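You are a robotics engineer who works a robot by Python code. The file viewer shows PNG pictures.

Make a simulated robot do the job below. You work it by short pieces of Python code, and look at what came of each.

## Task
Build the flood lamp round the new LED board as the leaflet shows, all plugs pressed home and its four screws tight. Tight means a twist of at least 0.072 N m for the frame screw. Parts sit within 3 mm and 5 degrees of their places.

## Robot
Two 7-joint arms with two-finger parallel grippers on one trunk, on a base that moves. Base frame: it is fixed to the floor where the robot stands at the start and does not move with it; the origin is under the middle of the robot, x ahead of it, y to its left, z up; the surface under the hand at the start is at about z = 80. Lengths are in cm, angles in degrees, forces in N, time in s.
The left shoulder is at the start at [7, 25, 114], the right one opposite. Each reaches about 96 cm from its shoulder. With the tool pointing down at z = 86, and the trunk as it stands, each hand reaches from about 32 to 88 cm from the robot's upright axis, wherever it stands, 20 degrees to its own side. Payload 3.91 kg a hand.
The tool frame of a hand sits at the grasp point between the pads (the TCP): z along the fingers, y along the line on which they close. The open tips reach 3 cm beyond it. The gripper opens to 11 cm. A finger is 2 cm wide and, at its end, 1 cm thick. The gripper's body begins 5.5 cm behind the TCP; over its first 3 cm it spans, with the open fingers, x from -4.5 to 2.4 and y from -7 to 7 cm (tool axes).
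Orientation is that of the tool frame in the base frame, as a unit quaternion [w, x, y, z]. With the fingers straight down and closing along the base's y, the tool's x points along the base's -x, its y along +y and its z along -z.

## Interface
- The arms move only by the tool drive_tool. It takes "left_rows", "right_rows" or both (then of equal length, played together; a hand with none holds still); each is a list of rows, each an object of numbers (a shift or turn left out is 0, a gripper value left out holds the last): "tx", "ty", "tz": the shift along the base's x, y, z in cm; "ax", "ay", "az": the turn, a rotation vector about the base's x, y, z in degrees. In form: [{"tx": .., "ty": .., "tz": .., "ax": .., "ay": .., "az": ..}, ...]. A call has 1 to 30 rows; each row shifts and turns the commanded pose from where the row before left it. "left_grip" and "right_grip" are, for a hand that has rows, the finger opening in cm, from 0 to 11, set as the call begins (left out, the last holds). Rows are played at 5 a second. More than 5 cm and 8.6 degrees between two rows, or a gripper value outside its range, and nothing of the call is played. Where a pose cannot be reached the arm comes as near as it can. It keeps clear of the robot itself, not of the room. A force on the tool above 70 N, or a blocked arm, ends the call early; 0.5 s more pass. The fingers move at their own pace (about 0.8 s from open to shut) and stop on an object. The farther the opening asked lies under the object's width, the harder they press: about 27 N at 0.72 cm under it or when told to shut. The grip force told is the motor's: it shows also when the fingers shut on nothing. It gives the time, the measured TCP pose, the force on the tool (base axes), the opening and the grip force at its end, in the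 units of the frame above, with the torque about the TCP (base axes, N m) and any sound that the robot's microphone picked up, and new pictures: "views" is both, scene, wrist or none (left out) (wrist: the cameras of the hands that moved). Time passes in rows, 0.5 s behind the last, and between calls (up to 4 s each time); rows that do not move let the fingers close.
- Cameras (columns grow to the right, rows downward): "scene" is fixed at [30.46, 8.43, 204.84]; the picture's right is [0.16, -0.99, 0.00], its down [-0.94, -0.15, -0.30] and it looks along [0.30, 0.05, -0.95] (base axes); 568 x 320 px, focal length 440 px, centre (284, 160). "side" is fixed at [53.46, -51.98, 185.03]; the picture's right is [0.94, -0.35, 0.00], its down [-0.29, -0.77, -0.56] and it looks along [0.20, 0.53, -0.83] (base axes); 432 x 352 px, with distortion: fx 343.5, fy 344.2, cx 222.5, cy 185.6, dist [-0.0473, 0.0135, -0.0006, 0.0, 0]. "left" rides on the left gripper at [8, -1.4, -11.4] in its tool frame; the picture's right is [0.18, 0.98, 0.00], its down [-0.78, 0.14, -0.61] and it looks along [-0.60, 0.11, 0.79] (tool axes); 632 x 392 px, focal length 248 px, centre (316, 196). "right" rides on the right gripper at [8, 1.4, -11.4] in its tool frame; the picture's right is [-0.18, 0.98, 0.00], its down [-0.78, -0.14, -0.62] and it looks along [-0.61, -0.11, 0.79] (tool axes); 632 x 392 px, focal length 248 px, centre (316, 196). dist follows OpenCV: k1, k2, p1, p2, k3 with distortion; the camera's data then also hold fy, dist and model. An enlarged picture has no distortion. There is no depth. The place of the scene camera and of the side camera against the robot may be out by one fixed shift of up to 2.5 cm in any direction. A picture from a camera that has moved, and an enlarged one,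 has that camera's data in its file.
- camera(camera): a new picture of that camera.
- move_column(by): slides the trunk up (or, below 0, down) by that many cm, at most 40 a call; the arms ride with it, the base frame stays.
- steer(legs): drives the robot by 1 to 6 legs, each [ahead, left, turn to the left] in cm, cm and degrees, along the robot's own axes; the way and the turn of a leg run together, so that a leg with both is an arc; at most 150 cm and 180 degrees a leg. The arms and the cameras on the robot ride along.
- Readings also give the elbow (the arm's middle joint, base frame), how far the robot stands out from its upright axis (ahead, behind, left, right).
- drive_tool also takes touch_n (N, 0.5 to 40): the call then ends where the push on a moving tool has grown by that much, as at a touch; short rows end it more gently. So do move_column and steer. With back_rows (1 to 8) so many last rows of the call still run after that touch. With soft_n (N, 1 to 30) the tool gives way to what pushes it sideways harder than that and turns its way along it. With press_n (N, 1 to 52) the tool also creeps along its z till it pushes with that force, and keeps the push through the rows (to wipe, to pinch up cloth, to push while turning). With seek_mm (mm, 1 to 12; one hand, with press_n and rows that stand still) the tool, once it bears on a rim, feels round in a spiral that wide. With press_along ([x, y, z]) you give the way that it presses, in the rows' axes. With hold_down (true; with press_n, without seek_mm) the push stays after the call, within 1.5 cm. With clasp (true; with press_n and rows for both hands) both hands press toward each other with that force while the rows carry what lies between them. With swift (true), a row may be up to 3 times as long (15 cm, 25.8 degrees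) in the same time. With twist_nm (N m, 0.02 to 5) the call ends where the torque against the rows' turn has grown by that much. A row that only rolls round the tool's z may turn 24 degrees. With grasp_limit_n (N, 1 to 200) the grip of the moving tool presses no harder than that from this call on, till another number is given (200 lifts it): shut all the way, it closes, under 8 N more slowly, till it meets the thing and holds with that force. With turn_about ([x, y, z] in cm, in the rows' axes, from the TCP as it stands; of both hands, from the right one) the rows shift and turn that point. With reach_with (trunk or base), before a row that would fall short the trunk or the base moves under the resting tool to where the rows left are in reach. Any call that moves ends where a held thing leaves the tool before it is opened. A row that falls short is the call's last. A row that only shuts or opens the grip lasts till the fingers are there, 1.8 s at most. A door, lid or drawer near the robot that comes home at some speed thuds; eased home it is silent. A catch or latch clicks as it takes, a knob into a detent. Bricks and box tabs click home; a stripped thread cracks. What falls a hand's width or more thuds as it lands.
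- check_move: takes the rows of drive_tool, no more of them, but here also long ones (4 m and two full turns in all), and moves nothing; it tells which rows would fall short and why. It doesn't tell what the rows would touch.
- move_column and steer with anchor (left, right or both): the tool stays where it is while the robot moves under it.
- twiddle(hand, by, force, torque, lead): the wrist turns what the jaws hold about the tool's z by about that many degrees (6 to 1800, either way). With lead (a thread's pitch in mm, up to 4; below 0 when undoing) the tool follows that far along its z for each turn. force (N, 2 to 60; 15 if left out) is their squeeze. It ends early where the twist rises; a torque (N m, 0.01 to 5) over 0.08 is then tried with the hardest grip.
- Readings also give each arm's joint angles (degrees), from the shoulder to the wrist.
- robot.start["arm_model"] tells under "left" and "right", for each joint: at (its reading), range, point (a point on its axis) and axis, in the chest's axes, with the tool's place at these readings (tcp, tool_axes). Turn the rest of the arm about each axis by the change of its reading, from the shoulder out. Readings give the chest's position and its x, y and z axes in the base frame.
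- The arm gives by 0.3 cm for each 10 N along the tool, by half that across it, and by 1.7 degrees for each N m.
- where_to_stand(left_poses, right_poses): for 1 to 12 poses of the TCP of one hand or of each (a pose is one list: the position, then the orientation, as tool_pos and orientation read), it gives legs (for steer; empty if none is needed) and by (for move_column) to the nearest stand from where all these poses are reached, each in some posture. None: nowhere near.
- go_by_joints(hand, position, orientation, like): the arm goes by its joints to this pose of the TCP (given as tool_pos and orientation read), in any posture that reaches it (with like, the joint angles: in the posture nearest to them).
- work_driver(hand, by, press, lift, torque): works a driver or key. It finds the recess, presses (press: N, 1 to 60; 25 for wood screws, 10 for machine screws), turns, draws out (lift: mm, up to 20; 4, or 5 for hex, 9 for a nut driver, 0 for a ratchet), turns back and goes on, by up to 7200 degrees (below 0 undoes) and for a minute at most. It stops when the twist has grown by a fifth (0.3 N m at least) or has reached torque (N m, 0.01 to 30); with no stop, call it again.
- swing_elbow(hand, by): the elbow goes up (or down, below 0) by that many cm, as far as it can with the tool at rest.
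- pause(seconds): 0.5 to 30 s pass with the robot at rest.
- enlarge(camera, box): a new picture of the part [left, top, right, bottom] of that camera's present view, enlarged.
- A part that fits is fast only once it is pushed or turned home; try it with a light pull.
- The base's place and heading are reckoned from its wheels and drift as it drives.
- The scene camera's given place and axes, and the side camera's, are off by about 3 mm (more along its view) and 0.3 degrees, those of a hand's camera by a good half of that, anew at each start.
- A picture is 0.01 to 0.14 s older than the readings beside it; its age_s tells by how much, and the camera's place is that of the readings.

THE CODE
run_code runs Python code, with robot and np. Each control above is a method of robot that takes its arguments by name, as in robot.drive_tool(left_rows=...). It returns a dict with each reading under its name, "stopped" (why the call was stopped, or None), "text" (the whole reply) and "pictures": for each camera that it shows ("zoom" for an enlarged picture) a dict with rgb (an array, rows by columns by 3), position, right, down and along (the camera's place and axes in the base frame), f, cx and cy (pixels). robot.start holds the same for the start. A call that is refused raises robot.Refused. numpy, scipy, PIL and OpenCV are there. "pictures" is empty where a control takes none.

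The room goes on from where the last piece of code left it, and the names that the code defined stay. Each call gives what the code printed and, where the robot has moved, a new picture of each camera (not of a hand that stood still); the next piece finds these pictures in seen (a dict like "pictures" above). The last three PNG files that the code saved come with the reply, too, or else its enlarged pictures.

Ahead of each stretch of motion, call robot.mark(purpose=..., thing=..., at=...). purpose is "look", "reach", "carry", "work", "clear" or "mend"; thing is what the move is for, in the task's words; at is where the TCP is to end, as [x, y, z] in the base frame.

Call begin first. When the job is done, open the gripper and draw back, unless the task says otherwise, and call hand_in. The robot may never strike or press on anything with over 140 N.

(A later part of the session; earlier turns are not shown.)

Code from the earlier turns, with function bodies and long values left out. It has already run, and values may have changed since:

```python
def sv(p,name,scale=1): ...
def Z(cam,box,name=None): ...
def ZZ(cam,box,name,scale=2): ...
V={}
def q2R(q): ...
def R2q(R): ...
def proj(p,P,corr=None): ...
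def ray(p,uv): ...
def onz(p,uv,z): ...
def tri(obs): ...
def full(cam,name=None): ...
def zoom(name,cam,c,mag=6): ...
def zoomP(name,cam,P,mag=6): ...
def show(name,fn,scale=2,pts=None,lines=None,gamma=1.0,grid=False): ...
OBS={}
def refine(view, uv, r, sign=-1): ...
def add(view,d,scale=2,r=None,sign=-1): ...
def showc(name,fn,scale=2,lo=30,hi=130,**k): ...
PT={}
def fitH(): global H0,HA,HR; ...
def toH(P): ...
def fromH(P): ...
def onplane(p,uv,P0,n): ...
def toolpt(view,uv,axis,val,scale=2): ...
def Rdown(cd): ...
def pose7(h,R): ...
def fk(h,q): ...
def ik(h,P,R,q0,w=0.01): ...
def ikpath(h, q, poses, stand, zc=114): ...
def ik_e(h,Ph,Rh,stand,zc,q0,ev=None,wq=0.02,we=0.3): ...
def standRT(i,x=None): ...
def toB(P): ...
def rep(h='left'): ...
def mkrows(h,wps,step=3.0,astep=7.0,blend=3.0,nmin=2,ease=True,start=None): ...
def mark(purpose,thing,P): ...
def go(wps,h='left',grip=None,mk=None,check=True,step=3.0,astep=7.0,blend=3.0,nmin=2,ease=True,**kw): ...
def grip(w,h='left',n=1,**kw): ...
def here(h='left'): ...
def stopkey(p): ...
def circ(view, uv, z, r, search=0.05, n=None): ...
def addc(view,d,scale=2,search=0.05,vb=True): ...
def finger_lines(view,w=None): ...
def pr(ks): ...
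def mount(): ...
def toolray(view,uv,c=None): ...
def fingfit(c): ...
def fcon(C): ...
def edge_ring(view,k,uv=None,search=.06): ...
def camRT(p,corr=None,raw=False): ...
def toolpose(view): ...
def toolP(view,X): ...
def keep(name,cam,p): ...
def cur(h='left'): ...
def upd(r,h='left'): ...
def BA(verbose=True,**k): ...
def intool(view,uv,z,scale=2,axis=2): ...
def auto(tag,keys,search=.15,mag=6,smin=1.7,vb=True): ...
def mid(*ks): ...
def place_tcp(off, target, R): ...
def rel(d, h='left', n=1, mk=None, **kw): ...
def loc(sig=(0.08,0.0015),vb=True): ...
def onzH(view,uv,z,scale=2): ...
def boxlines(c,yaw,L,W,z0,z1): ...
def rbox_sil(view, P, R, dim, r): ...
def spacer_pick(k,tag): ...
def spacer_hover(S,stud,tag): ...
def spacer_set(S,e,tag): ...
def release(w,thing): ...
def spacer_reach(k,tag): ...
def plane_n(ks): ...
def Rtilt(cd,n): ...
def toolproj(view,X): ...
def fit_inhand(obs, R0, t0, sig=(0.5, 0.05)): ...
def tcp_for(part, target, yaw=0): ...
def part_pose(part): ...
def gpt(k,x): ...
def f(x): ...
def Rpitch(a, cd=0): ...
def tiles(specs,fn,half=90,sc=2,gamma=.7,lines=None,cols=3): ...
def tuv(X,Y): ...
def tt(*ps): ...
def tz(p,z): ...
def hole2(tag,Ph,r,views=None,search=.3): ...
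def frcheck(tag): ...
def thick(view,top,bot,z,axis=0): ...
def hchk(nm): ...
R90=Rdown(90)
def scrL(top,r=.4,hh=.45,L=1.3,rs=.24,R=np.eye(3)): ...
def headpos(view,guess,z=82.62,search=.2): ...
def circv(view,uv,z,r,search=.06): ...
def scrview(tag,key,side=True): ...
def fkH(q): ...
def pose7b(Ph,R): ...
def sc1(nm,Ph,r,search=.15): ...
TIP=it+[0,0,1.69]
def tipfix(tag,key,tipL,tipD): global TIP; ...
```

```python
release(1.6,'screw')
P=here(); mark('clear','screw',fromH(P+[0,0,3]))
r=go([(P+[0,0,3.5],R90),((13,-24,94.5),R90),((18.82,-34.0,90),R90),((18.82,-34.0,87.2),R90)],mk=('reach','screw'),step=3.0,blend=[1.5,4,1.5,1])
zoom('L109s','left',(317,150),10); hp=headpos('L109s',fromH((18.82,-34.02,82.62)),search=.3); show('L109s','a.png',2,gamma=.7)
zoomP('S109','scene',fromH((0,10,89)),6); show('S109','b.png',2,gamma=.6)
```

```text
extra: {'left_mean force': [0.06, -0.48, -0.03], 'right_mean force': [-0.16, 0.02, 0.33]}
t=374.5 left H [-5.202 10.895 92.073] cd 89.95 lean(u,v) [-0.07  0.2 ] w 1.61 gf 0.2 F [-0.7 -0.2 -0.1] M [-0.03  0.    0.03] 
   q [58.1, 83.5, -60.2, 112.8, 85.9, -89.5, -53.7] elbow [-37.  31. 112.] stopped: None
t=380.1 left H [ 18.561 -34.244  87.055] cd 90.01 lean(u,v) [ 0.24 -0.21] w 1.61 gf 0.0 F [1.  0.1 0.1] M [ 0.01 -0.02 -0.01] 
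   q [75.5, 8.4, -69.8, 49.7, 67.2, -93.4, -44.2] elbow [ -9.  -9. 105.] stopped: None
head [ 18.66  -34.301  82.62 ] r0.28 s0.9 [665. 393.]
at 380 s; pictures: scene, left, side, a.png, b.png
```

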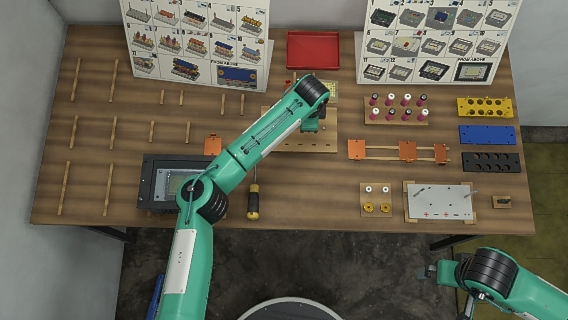

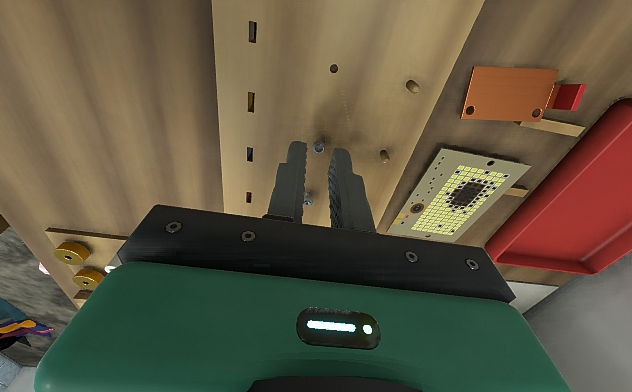

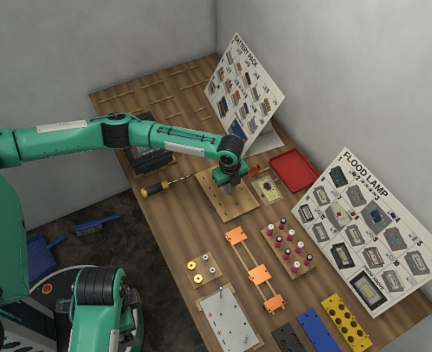

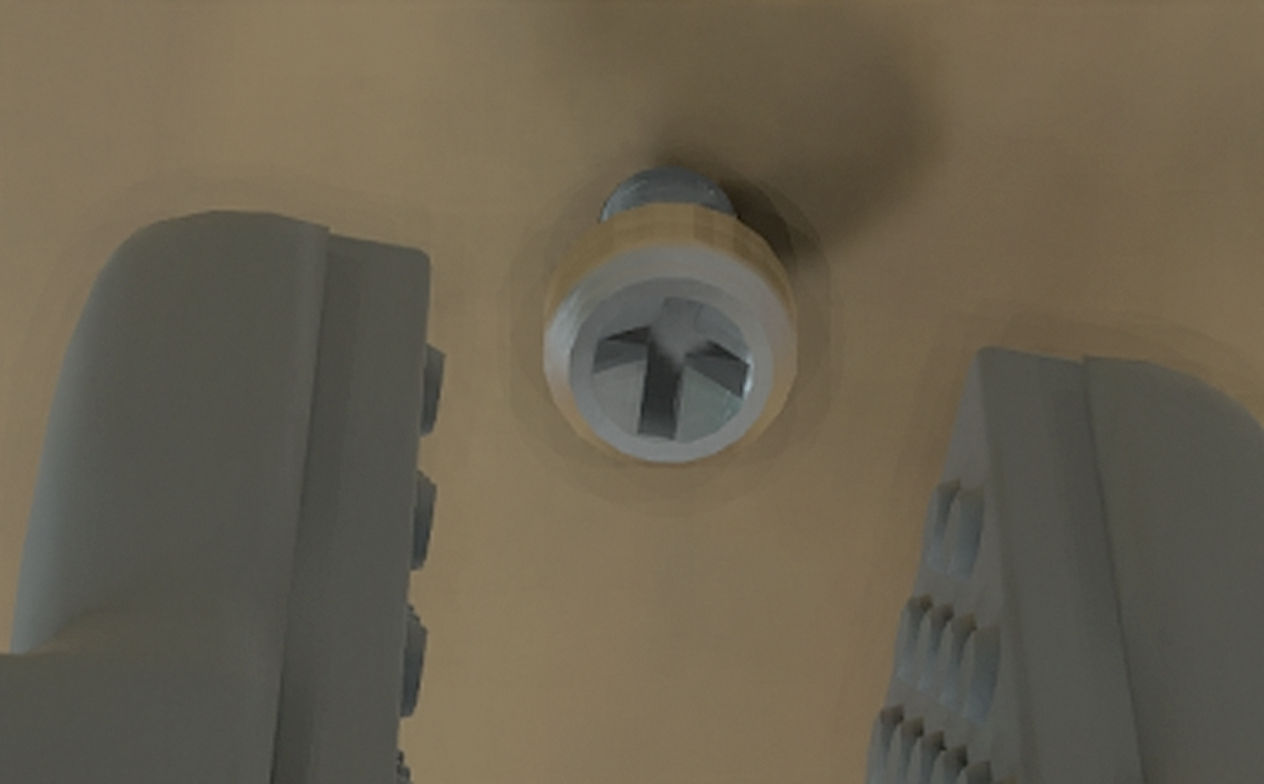

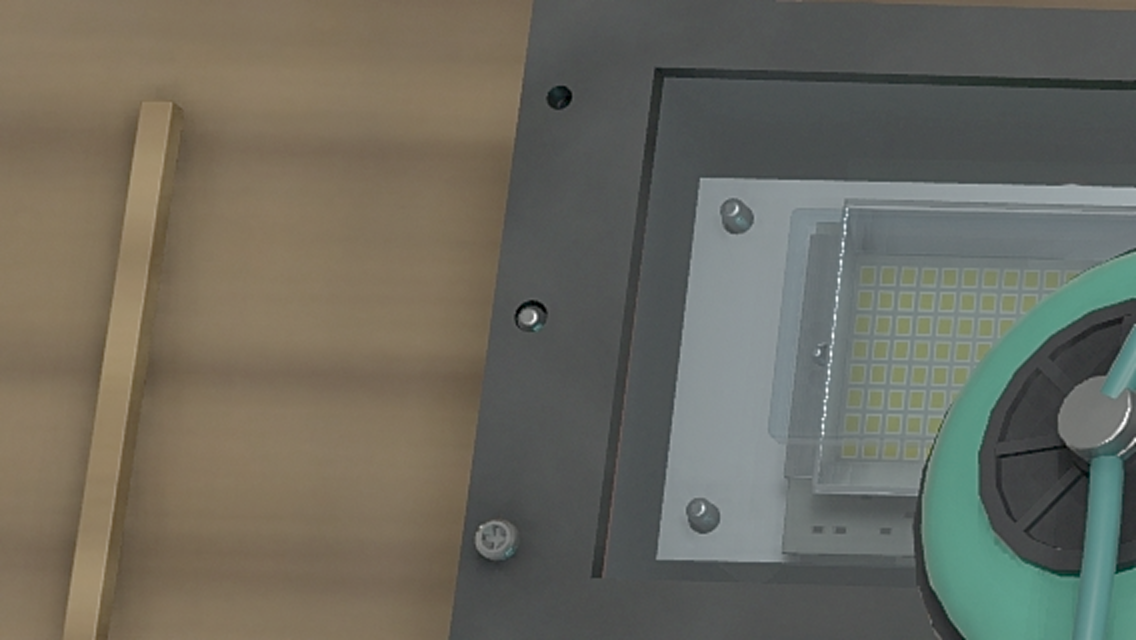

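```python
hp=onzH('L109s',(672,371),82.62); print(hp)
r=go([((hp[0],hp[1],85.2),R90)],mk=('reach','screw'),step=.9)
zoom('L110s','left',(319,163),10); show('L110s','a.png',2,gamma=.7)
hp2=headpos('L110s',fromH(hp),search=.15); it=cur()[1].T@(fromH(hp2)-cur()[0]); print('in tool',it)
```

```text
[ 18.67 -34.21  82.62]
t=381.4 left H [ 18.935 -33.938  85.275] cd 89.98 lean(u,v) [0.09 0.46] w 1.61 gf 0.1 F [-0.1 -0.1 -0.9] M [0.   0.   0.03] 
   q [74.5, 7.6, -70.3, 47.7, 66.4, -92.2, -45.2] elbow [ -9.  -9. 104.] stopped: None
head [ 18.828 -34.105  82.62 ] r0.28 s0.8 [561. 421.]
in tool [-0.189 -0.111  2.654]
at 381 s; pictures: scene, left, side, a.png
```

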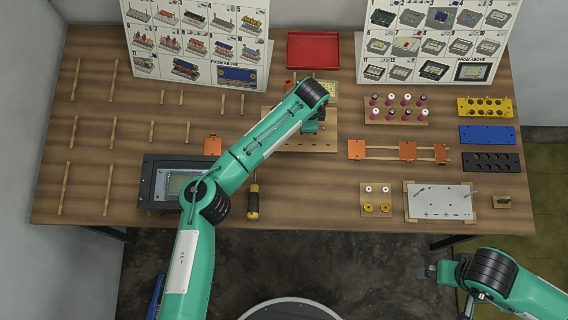

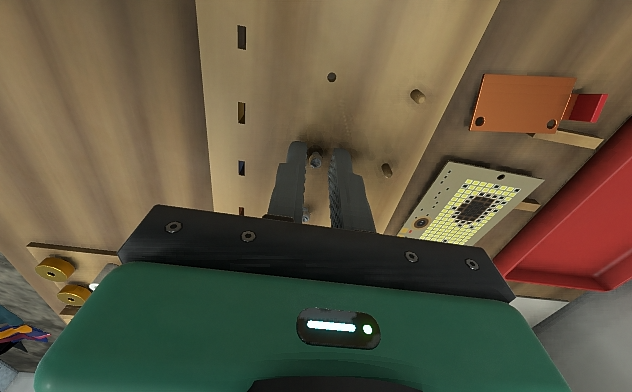

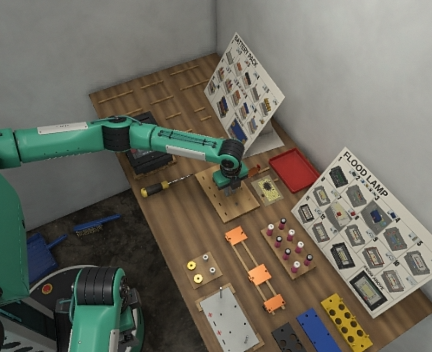

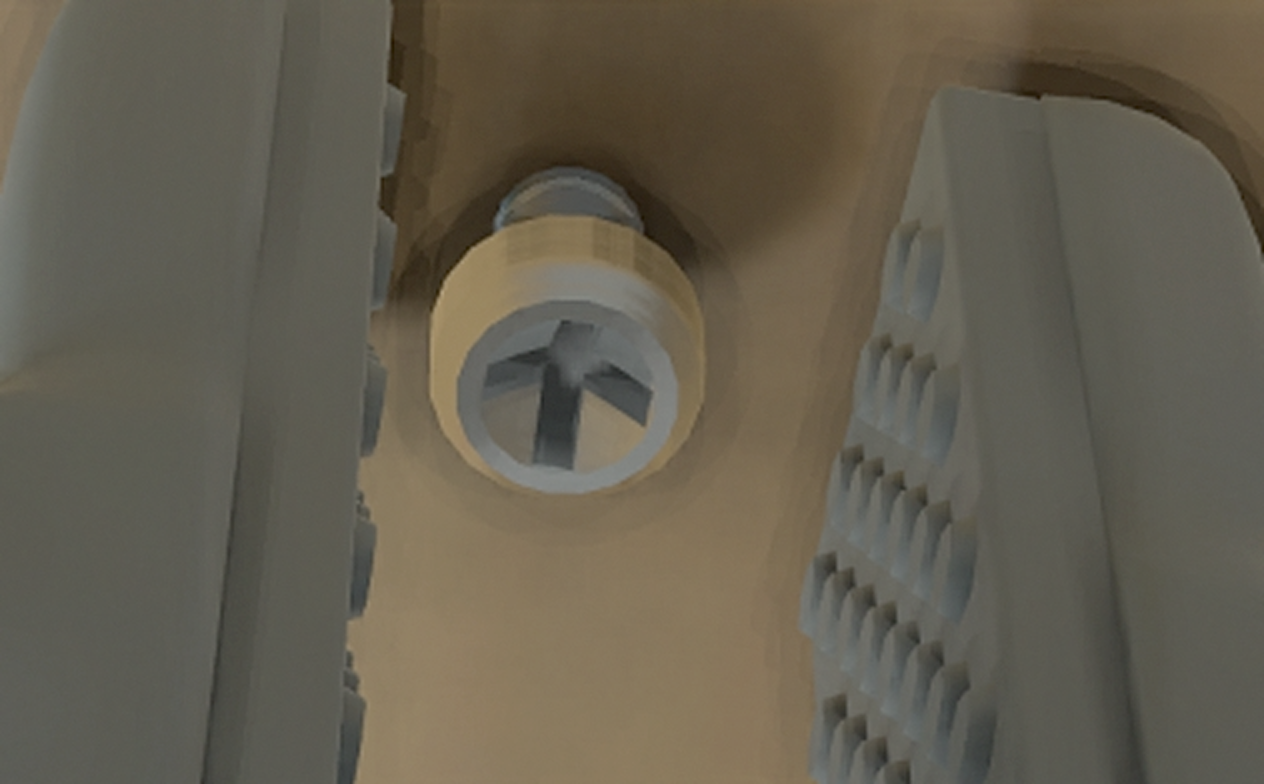

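```python
r=rel([(-0.08,-0.06,-0.17)],n=1,mk=('reach','screw')); grip(0)
zoom('L111s','left',(319,163),10); show('L111s','c.png',2,gamma=.7)
hp2=headpos('L111s',fromH(hp+[.15,.15,0]),search=.15); it=cur()[1].T@(fromH(hp2)-cur()[0]); print('in tool',it)
PT['oFL']=fromH((5.331,10.883,88.79)); PT['oML']=fromH((0.13,10.92,88.79)); OBS['oFL']={}; OBS['oML']={}
P=here(); o=toH(PT['oFL'])
r=go([(P+[0,0,4],R90),((16,-26,95.5),R90),((o[0]-.1,o[1],95.8),R90),((o[0]-.1,o[1],93.6),R90)],mk=('carry','screw'),step=2.5,blend=[1.5,3,1,1])
TIP=np.array([0,0,it[2]+1.72])
auto('L112','oML',search=.3); loc(); scrview('112s','oFL')
```

```text
t=381.9 left H [ 18.896 -34.082  85.101] cd 90.01 lean(u,v) [0.14 0.47] w 1.61 gf 0.1 F [-0.2  0.7 -0.6] M [0.02 0.02 0.  ] 
   q [74.3, 7.6, -70.3, 47.8, 66.3, -92.0, -45.0] elbow [ -9.  -9. 104.] stopped: None
  extra: {'left_mean force': [0.23, -0.14, 0.02], 'right_mean force': [-0.12, -0.06, 0.42]}
t=382.5 left H [ 18.891 -34.118  85.146] cd 90.04 lean(u,v) [0.04 0.3 ] w 0.82 gf 26.6 F [0.1 0.6 0.8] M [ 0.01 -0.03  0.03] 
   q [74.3, 7.6, -70.2, 47.7, 66.4, -92.0, -45.1] elbow [ -9.  -9. 104.] stopped: None
head [ 18.889 -34.215  82.62 ] r0.30 s0.9 [598. 426.]
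in tool [-0.11  -0.004  2.525]
t=388.3 left H [ 5.106 10.953 93.534] cd 90.09 lean(u,v) [0.03 0.17] w 0.82 gf 27.0 F [ 1.  -0.2 -1.1] M [-0.01 -0.02  0.02] 
   q [64.5, 69.4, -58.7, 93.9, 81.4, -97.6, -60.6] elbow [-28.  27. 108.] stopped: None
oML -0.04,-0.08 r0.37 s3.2
loc n 1 adj [ 0.022  0.061 -0.034] [ 0.02 -0.01  0.  ] rms 0.09
tip-hole [-0.189  0.147  0.461]
at 388 s; pictures: scene, left, side, c.png, a.png, b.png
```

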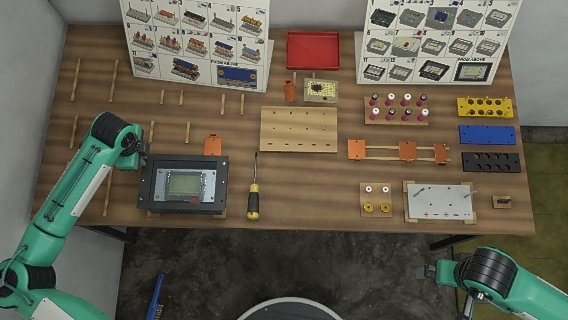

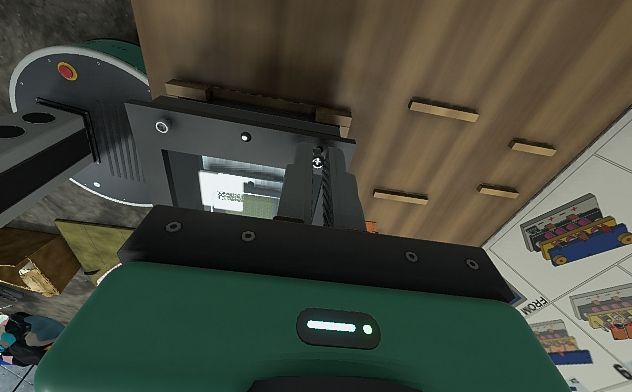

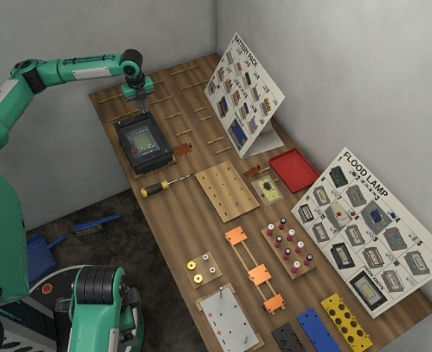

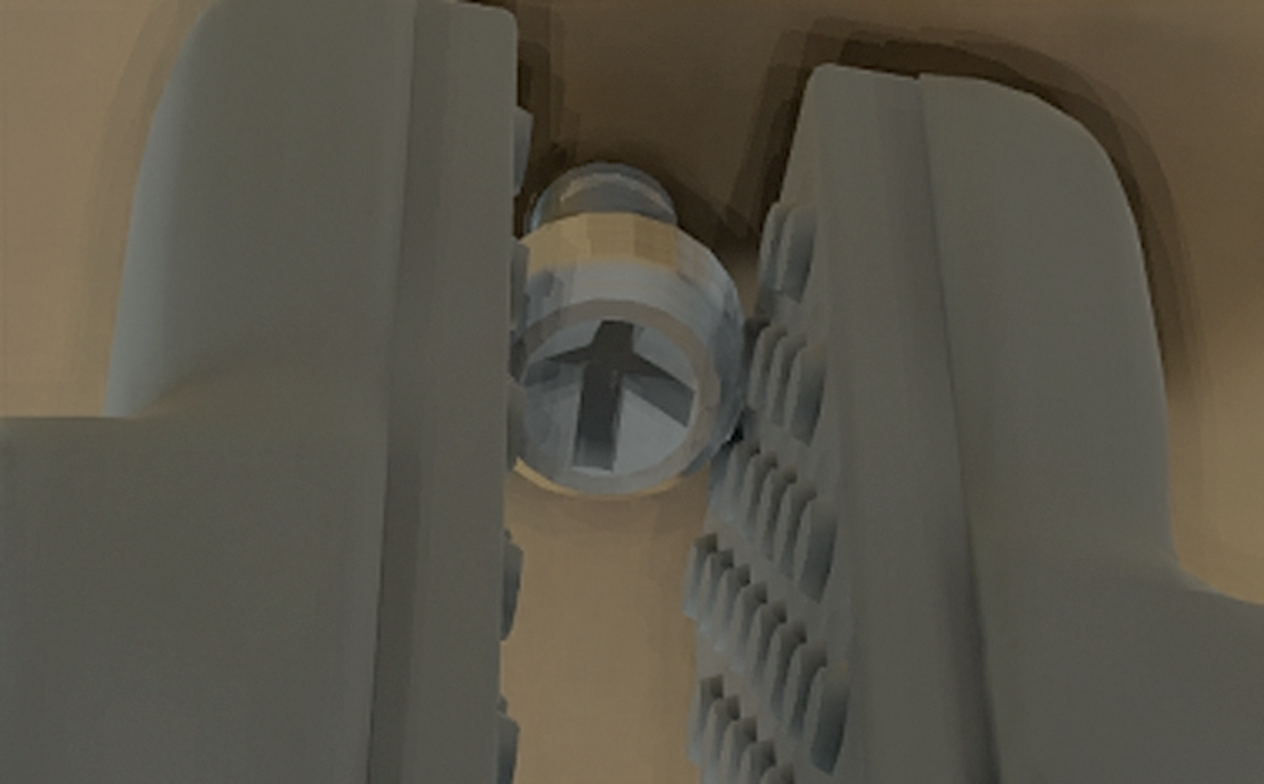

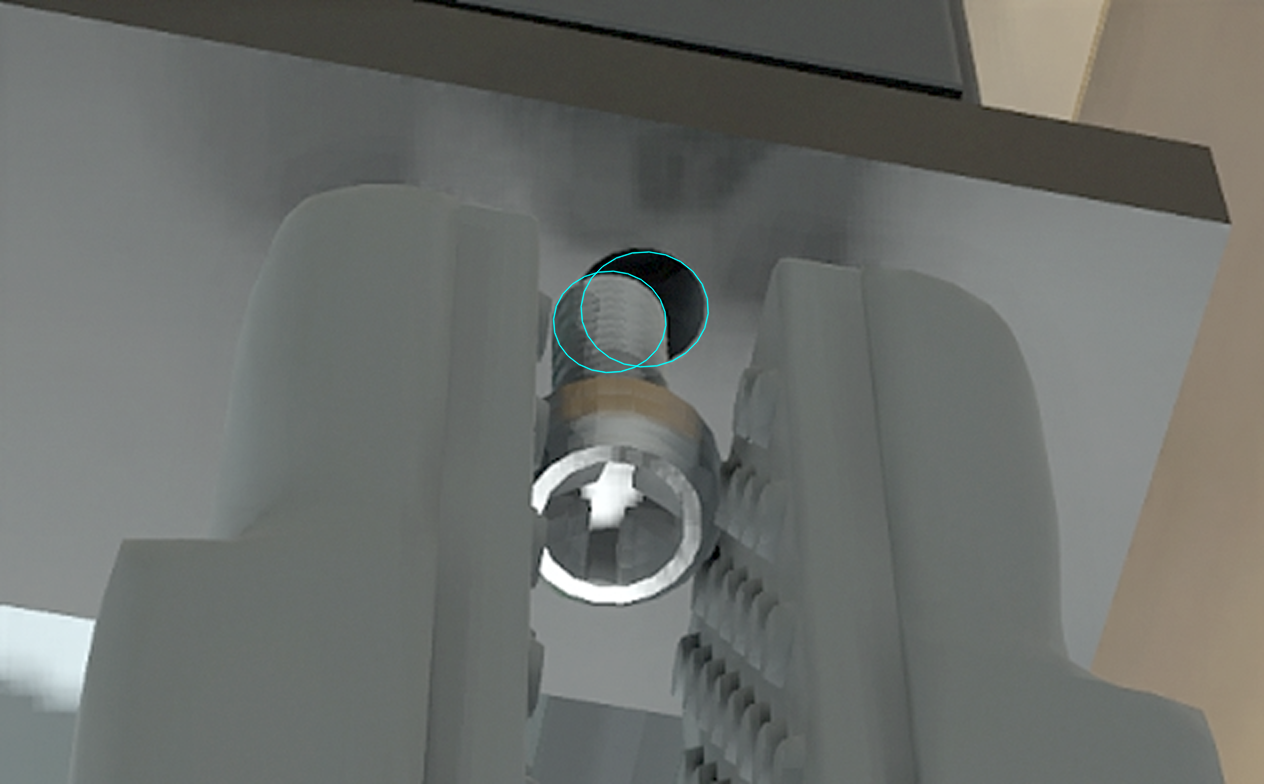

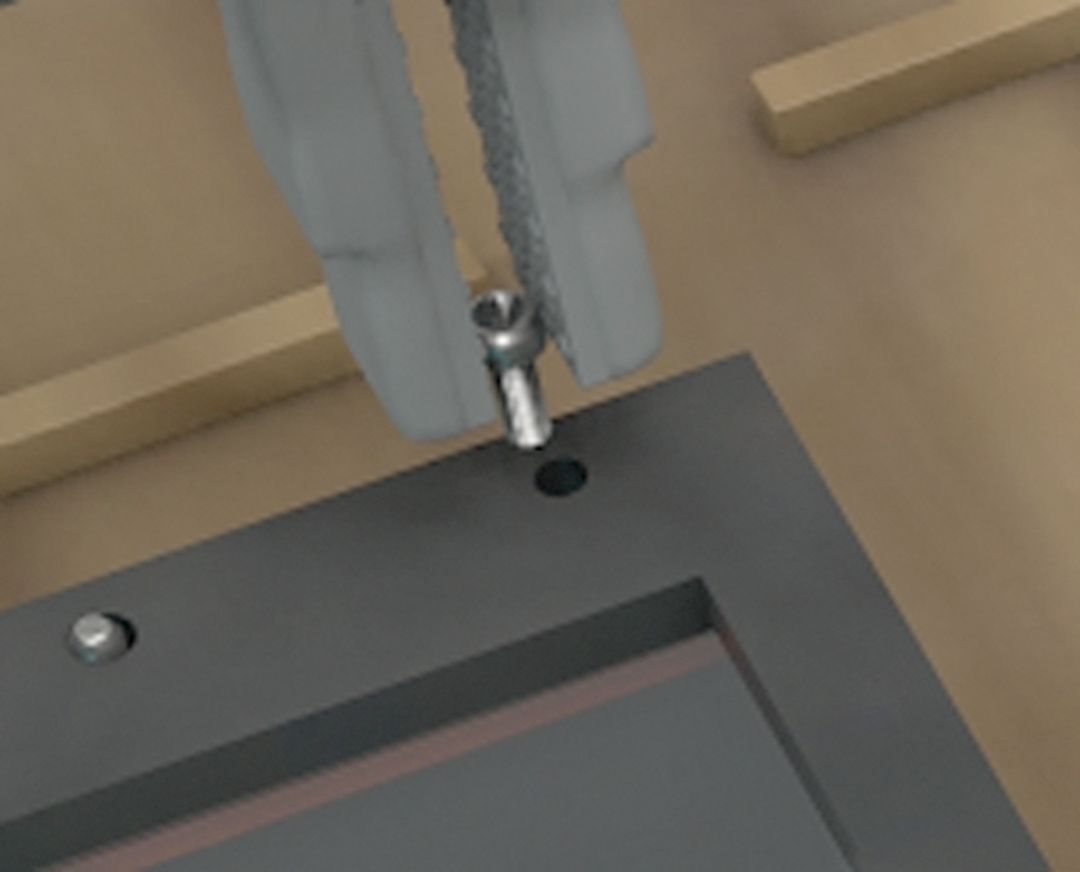

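```python
OBS['oFL']['L112s']=np.array((643,306))/2; loc()
d=tipfix('112s','oFL',(610,325),(529,431))
m=np.array([-0.06,0.0])-d[:2]; print(m)
r=rel([(m[0]*.8,m[1]*.8,-0.25),(0,0,-d[2]+0.25-1.25)],n=[2,7],mk=('carry','screw'),touch_n=4)
auto('L113','oML',search=.2); loc(); scrview('113s','oFL')
```

```text
loc n 2 adj [ 0.028  0.066 -0.005] [ 0.02 -0.03 -0.03] rms 0.49
hole [ 5.324 10.884 88.79 ] [0.007 0.007] tip [ 5.142 11.075 89.39 ] [0.001 0.001] TIP [ 0.043 -0.006  4.137] tip-hole [-0.181  0.19   0.599]
[ 0.121 -0.19 ]
  extra: {'stopped in row 9 (left hand)': "the force on the tool changed by as much as was asked; the commanded pose now lies on the row's line, as far along as the tool got"}
t=390.7 left H [ 5.306 10.817 92.279] cd 90.05 lean(u,v) [0.   0.09] w 0.82 gf 27.1 F [ 0.1  0.2 -0.2] M [-0.05  0.03 -0.03] 
   q [63.3, 68.9, -59.0, 93.5, 80.7, -96.2, -60.6] elbow [-28.  27. 107.] stopped: stopped in row 9 (left hand): the force on the tool changed by as much as was asked; the commanded pose now lies on the row's line, as far along as the tool got
oML -0.04,-0.06 r0.38 s3.4
loc n 1 adj [ 0.022  0.046 -0.029] [ 0.02 -0.01  0.  ] rms 0.07
tip-hole [-0.001  0.03  -0.679]
at 391 s; pictures: scene, left, side, a.png, b.png
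```

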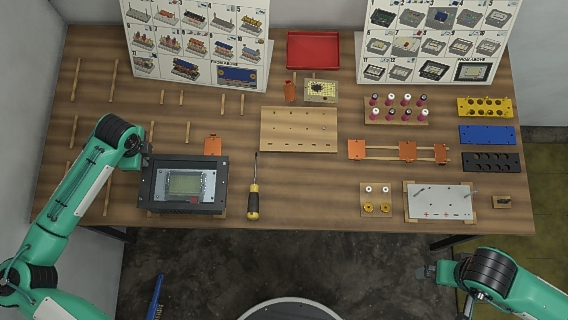

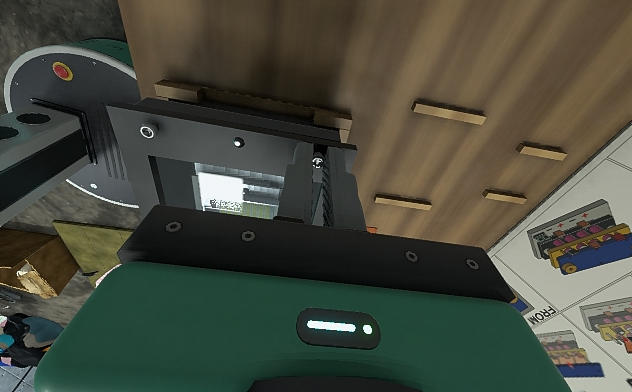

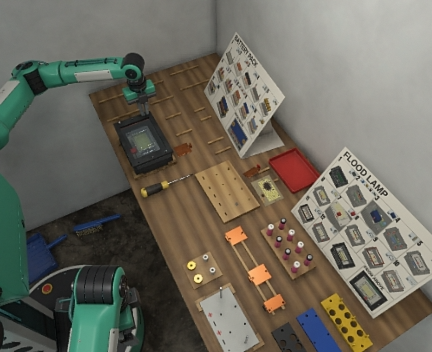

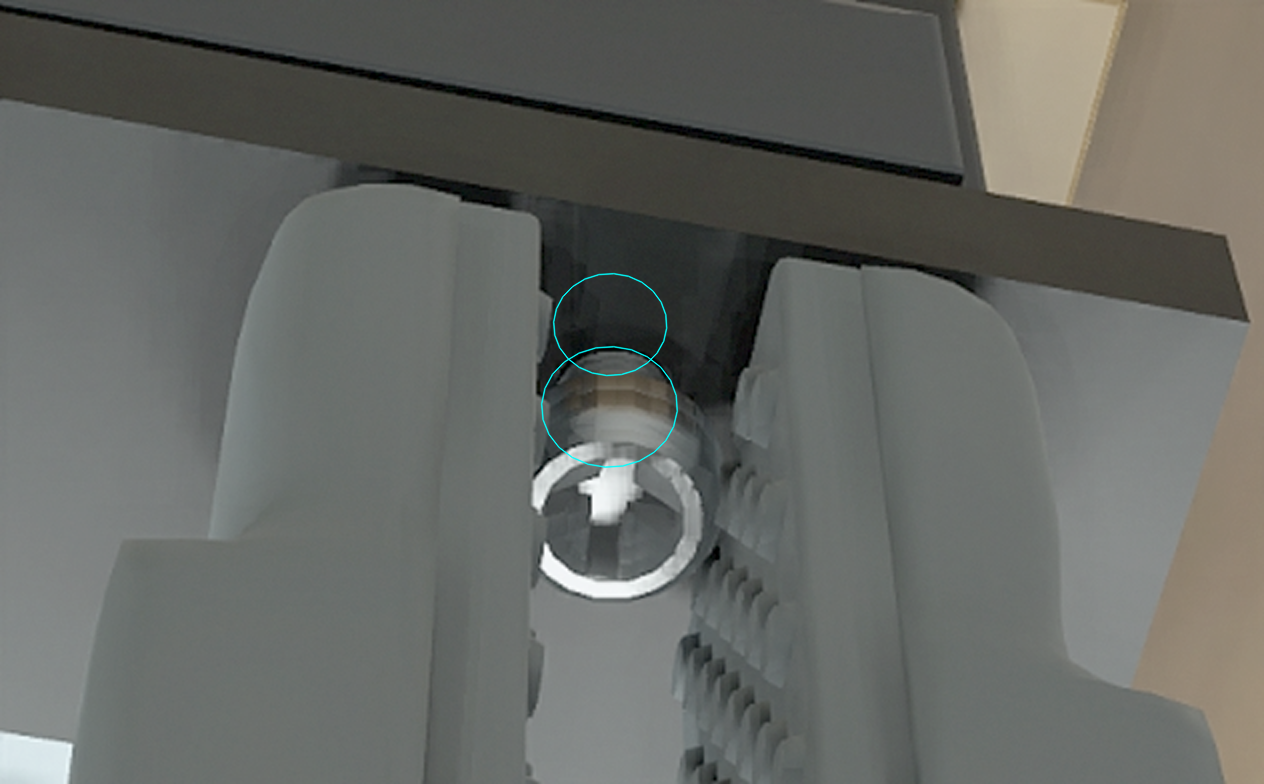

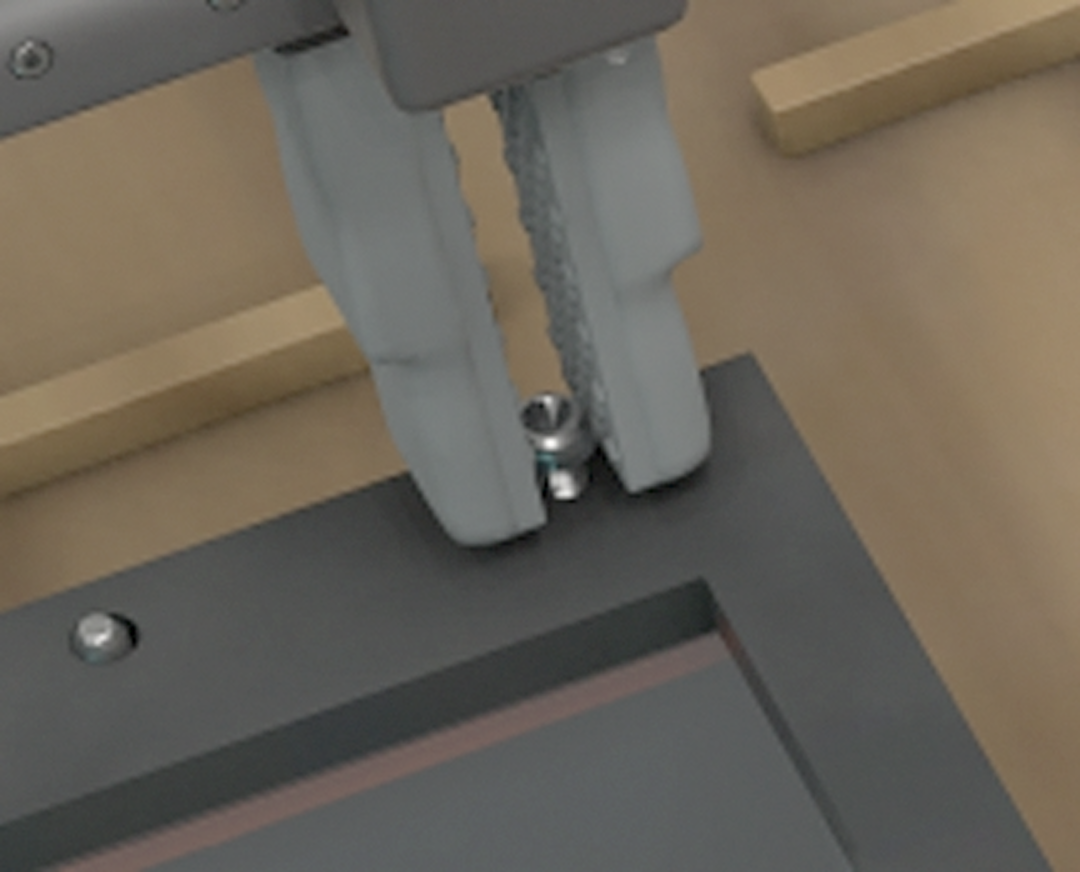

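```python
r=rel([(-0.09,-0.01,0),(0,0,-0.42)],n=[2,4],mk=('carry','screw'),touch_n=5)
auto('L114','oML',search=.2); loc(); scrview('114s','oFL')
```

```text
t=392.2 left H [ 5.102 10.781 91.872] cd 90.09 lean(u,v) [0.06 0.26] w 0.82 gf 26.5 F [1.4 1.  1.8] M [ 0.07 -0.01  0.01] 
   q [62.9, 69.1, -59.0, 93.8, 80.6, -95.9, -60.4] elbow [-28.  27. 108.] stopped: None
oML -0.12,0.01 r0.37 s3.2
loc n 1 adj [ 0.107 -0.002 -0.014] [ 0.   -0.03  0.01] rms 0.10
tip-hole [-0.116 -0.056 -1.067]
at 392 s; pictures: scene, side, a.png, b.png
```

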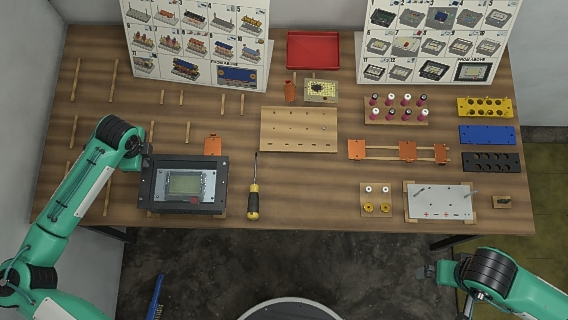

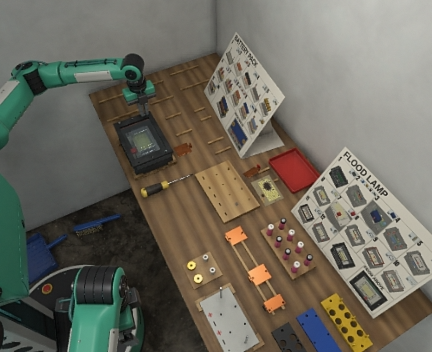

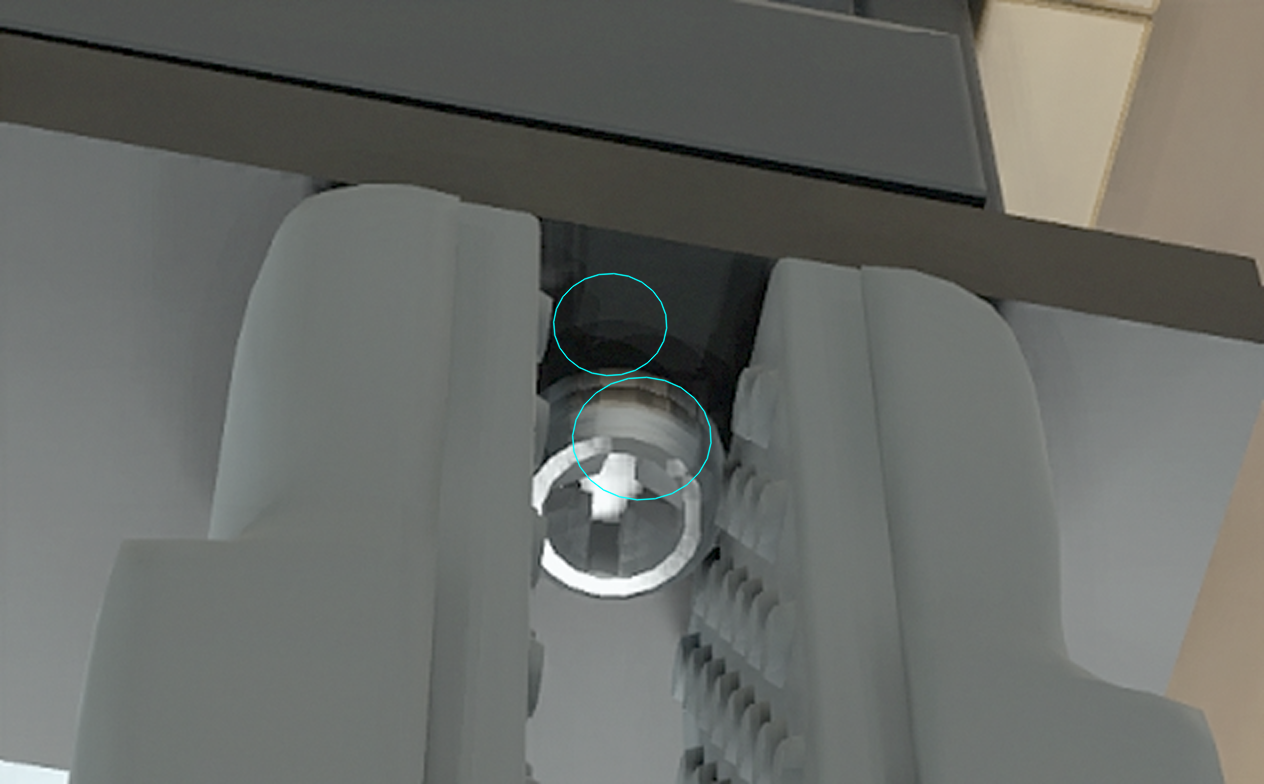

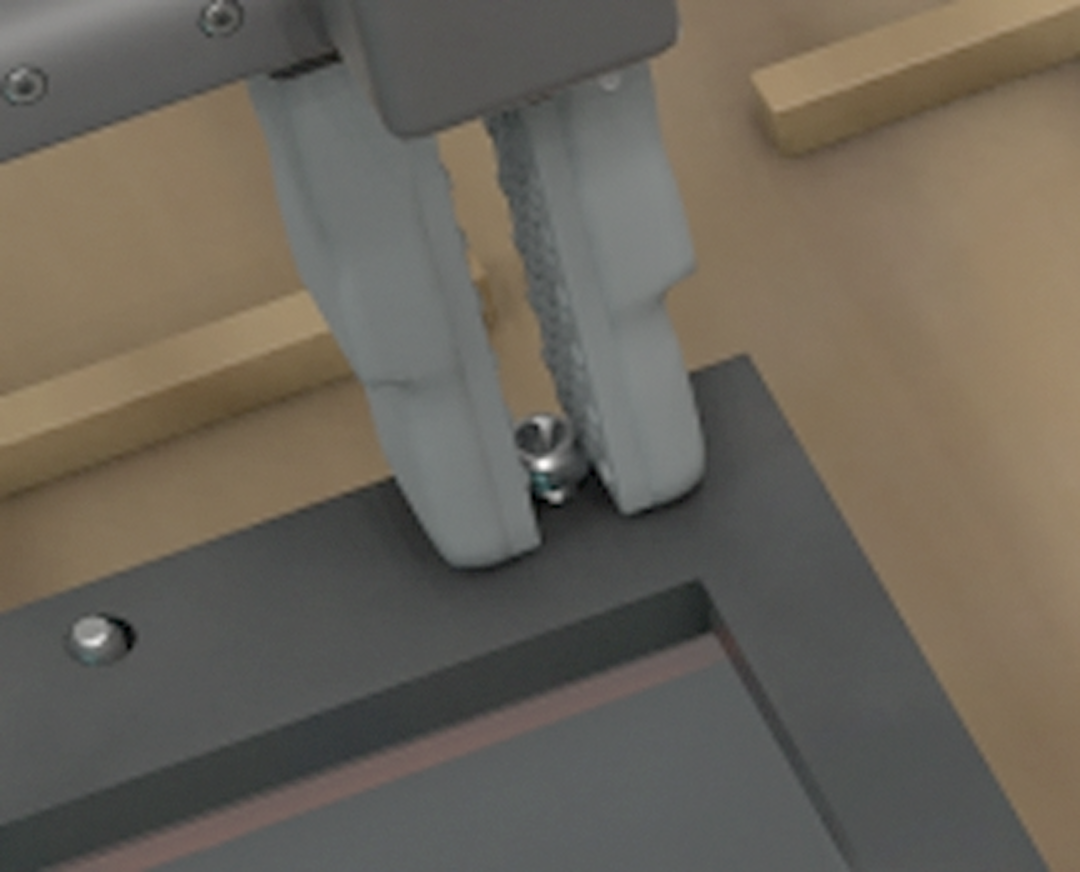

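```python
release(1.6,'screw')
P=here(); mark('clear','screw',fromH(P+[0,0,3]))
r=go([(P+[0,0,3.5],R90),((15,-29,94),R90),((18.9,-39.05,90),R90),((18.9,-39.05,87.0),R90)],mk=('reach','screw'),step=3.0,blend=[1.5,4,1.5,1])
zoom('L115s','left',(317,150),10); show('L115s','a.png',2,gamma=.7)
zoomP('S115','scene',fromH((0,10,89)),6); show('S115','b.png',2,gamma=.6)
zoomP('D115','side',fromH((-2,-10,89)),10); show('D115','c.png',2.5,gamma=.6)
```

```text
extra: {'left_mean force': [0.2, 0.4, 1.49], 'right_mean force': [0.06, 0.17, 0.04]}
t=392.7 left H [ 5.115 10.774 91.781] cd 89.95 lean(u,v) [ 0.01 -0.21] w 1.61 gf 0.0 F [0.2 0.1 0.8] M [0.03 0.02 0.01] 
   q [62.7, 69.2, -58.9, 93.7, 81.0, -95.6, -60.6] elbow [-28.  27. 108.] stopped: None
t=398.1 left H [ 18.806 -39.144  87.097] cd 90.09 lean(u,v) [0.05 0.26] w 1.61 gf 0.0 F [-0.3 -0.7  0.1] M [-0.03  0.    0.  ] 
   q [76.5, 0.1, -68.4, 39.8, 64.5, -92.8, -45.5] elbow [-10. -15. 106.] stopped: None
at 398 s; pictures: scene, left, side, a.png, b.png, c.png
```

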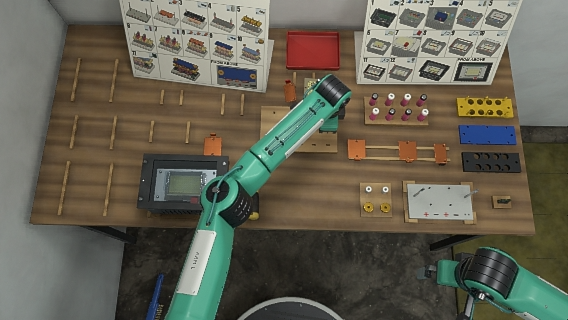

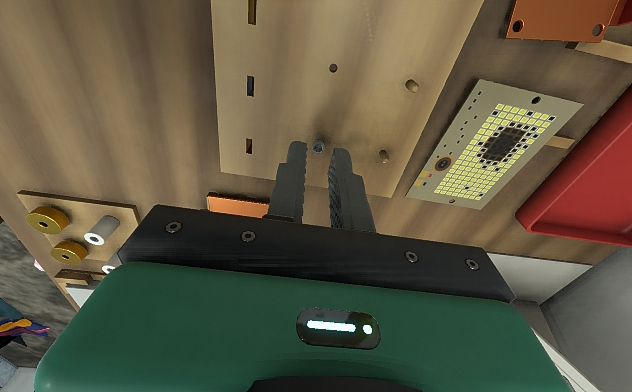

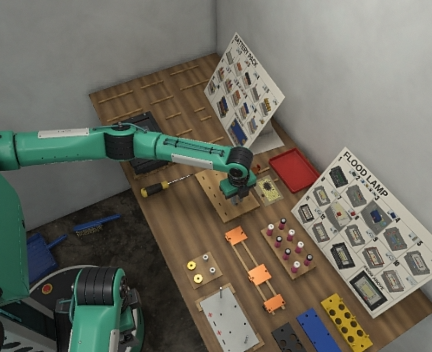

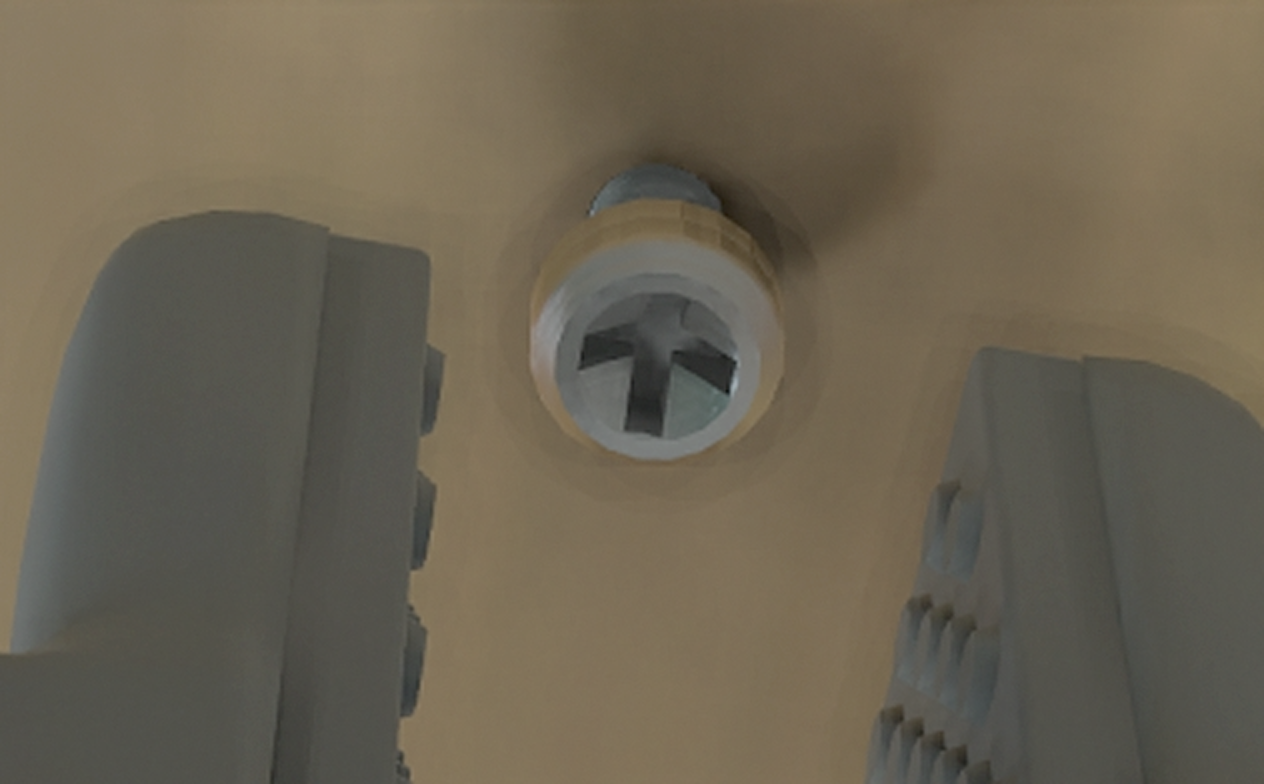

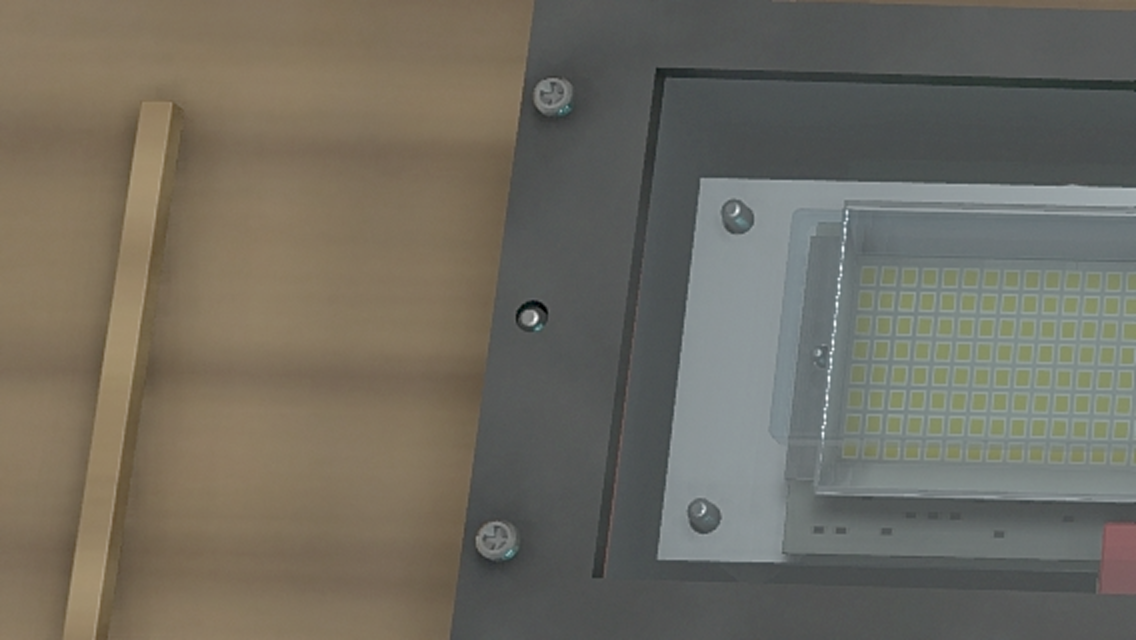

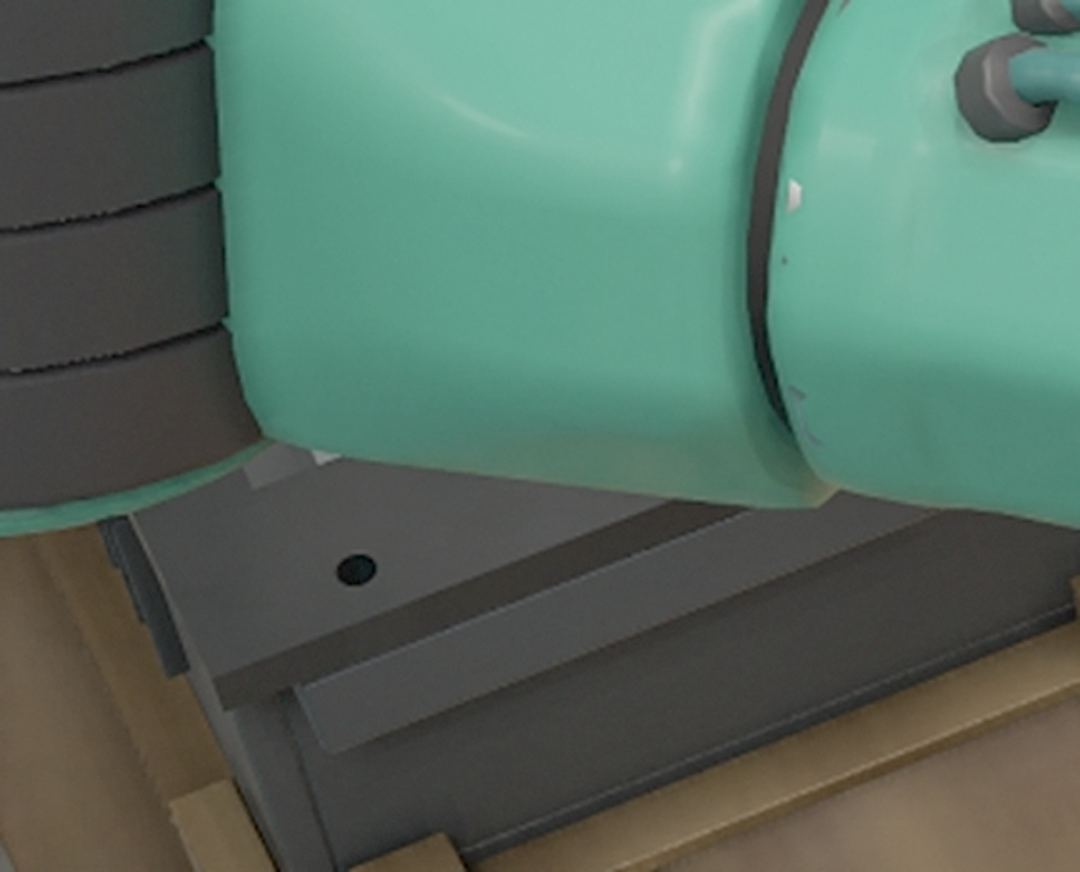

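```python
hp=onzH('L115s',(658,366),82.62); P=here(); print(hp,hp-P)
r=rel([((hp[0]-P[0])*.5,(hp[1]-P[1])*.5,85.1-P[2])],n=4,mk=('reach','screw'))
zoom('L116s','left',(319,163),10); show('L116s','a.png',2,gamma=.7)
print(sc1('D115',(-5.21,-10.86,88.79),.285))
```

```text
[ 18.852 -39.084  82.62 ] [ 0.046  0.059 -4.477]
t=399.3 left H [ 18.989 -39.211  85.04 ] cd 90.02 lean(u,v) [0.02 0.27] w 1.61 gf 0.0 F [ 1.  -0.3  0.2] M [ 0.01 -0.03  0.  ] 
   q [75.2, -0.7, -68.6, 37.9, 63.8, -91.0, -46.5] elbow [-10. -15. 105.] stopped: None
(array([ -5.237, -10.842,  88.79 ]), np.float64(0.29), np.float64(2.4))
at 399 s; pictures: scene, left, side, a.png
```

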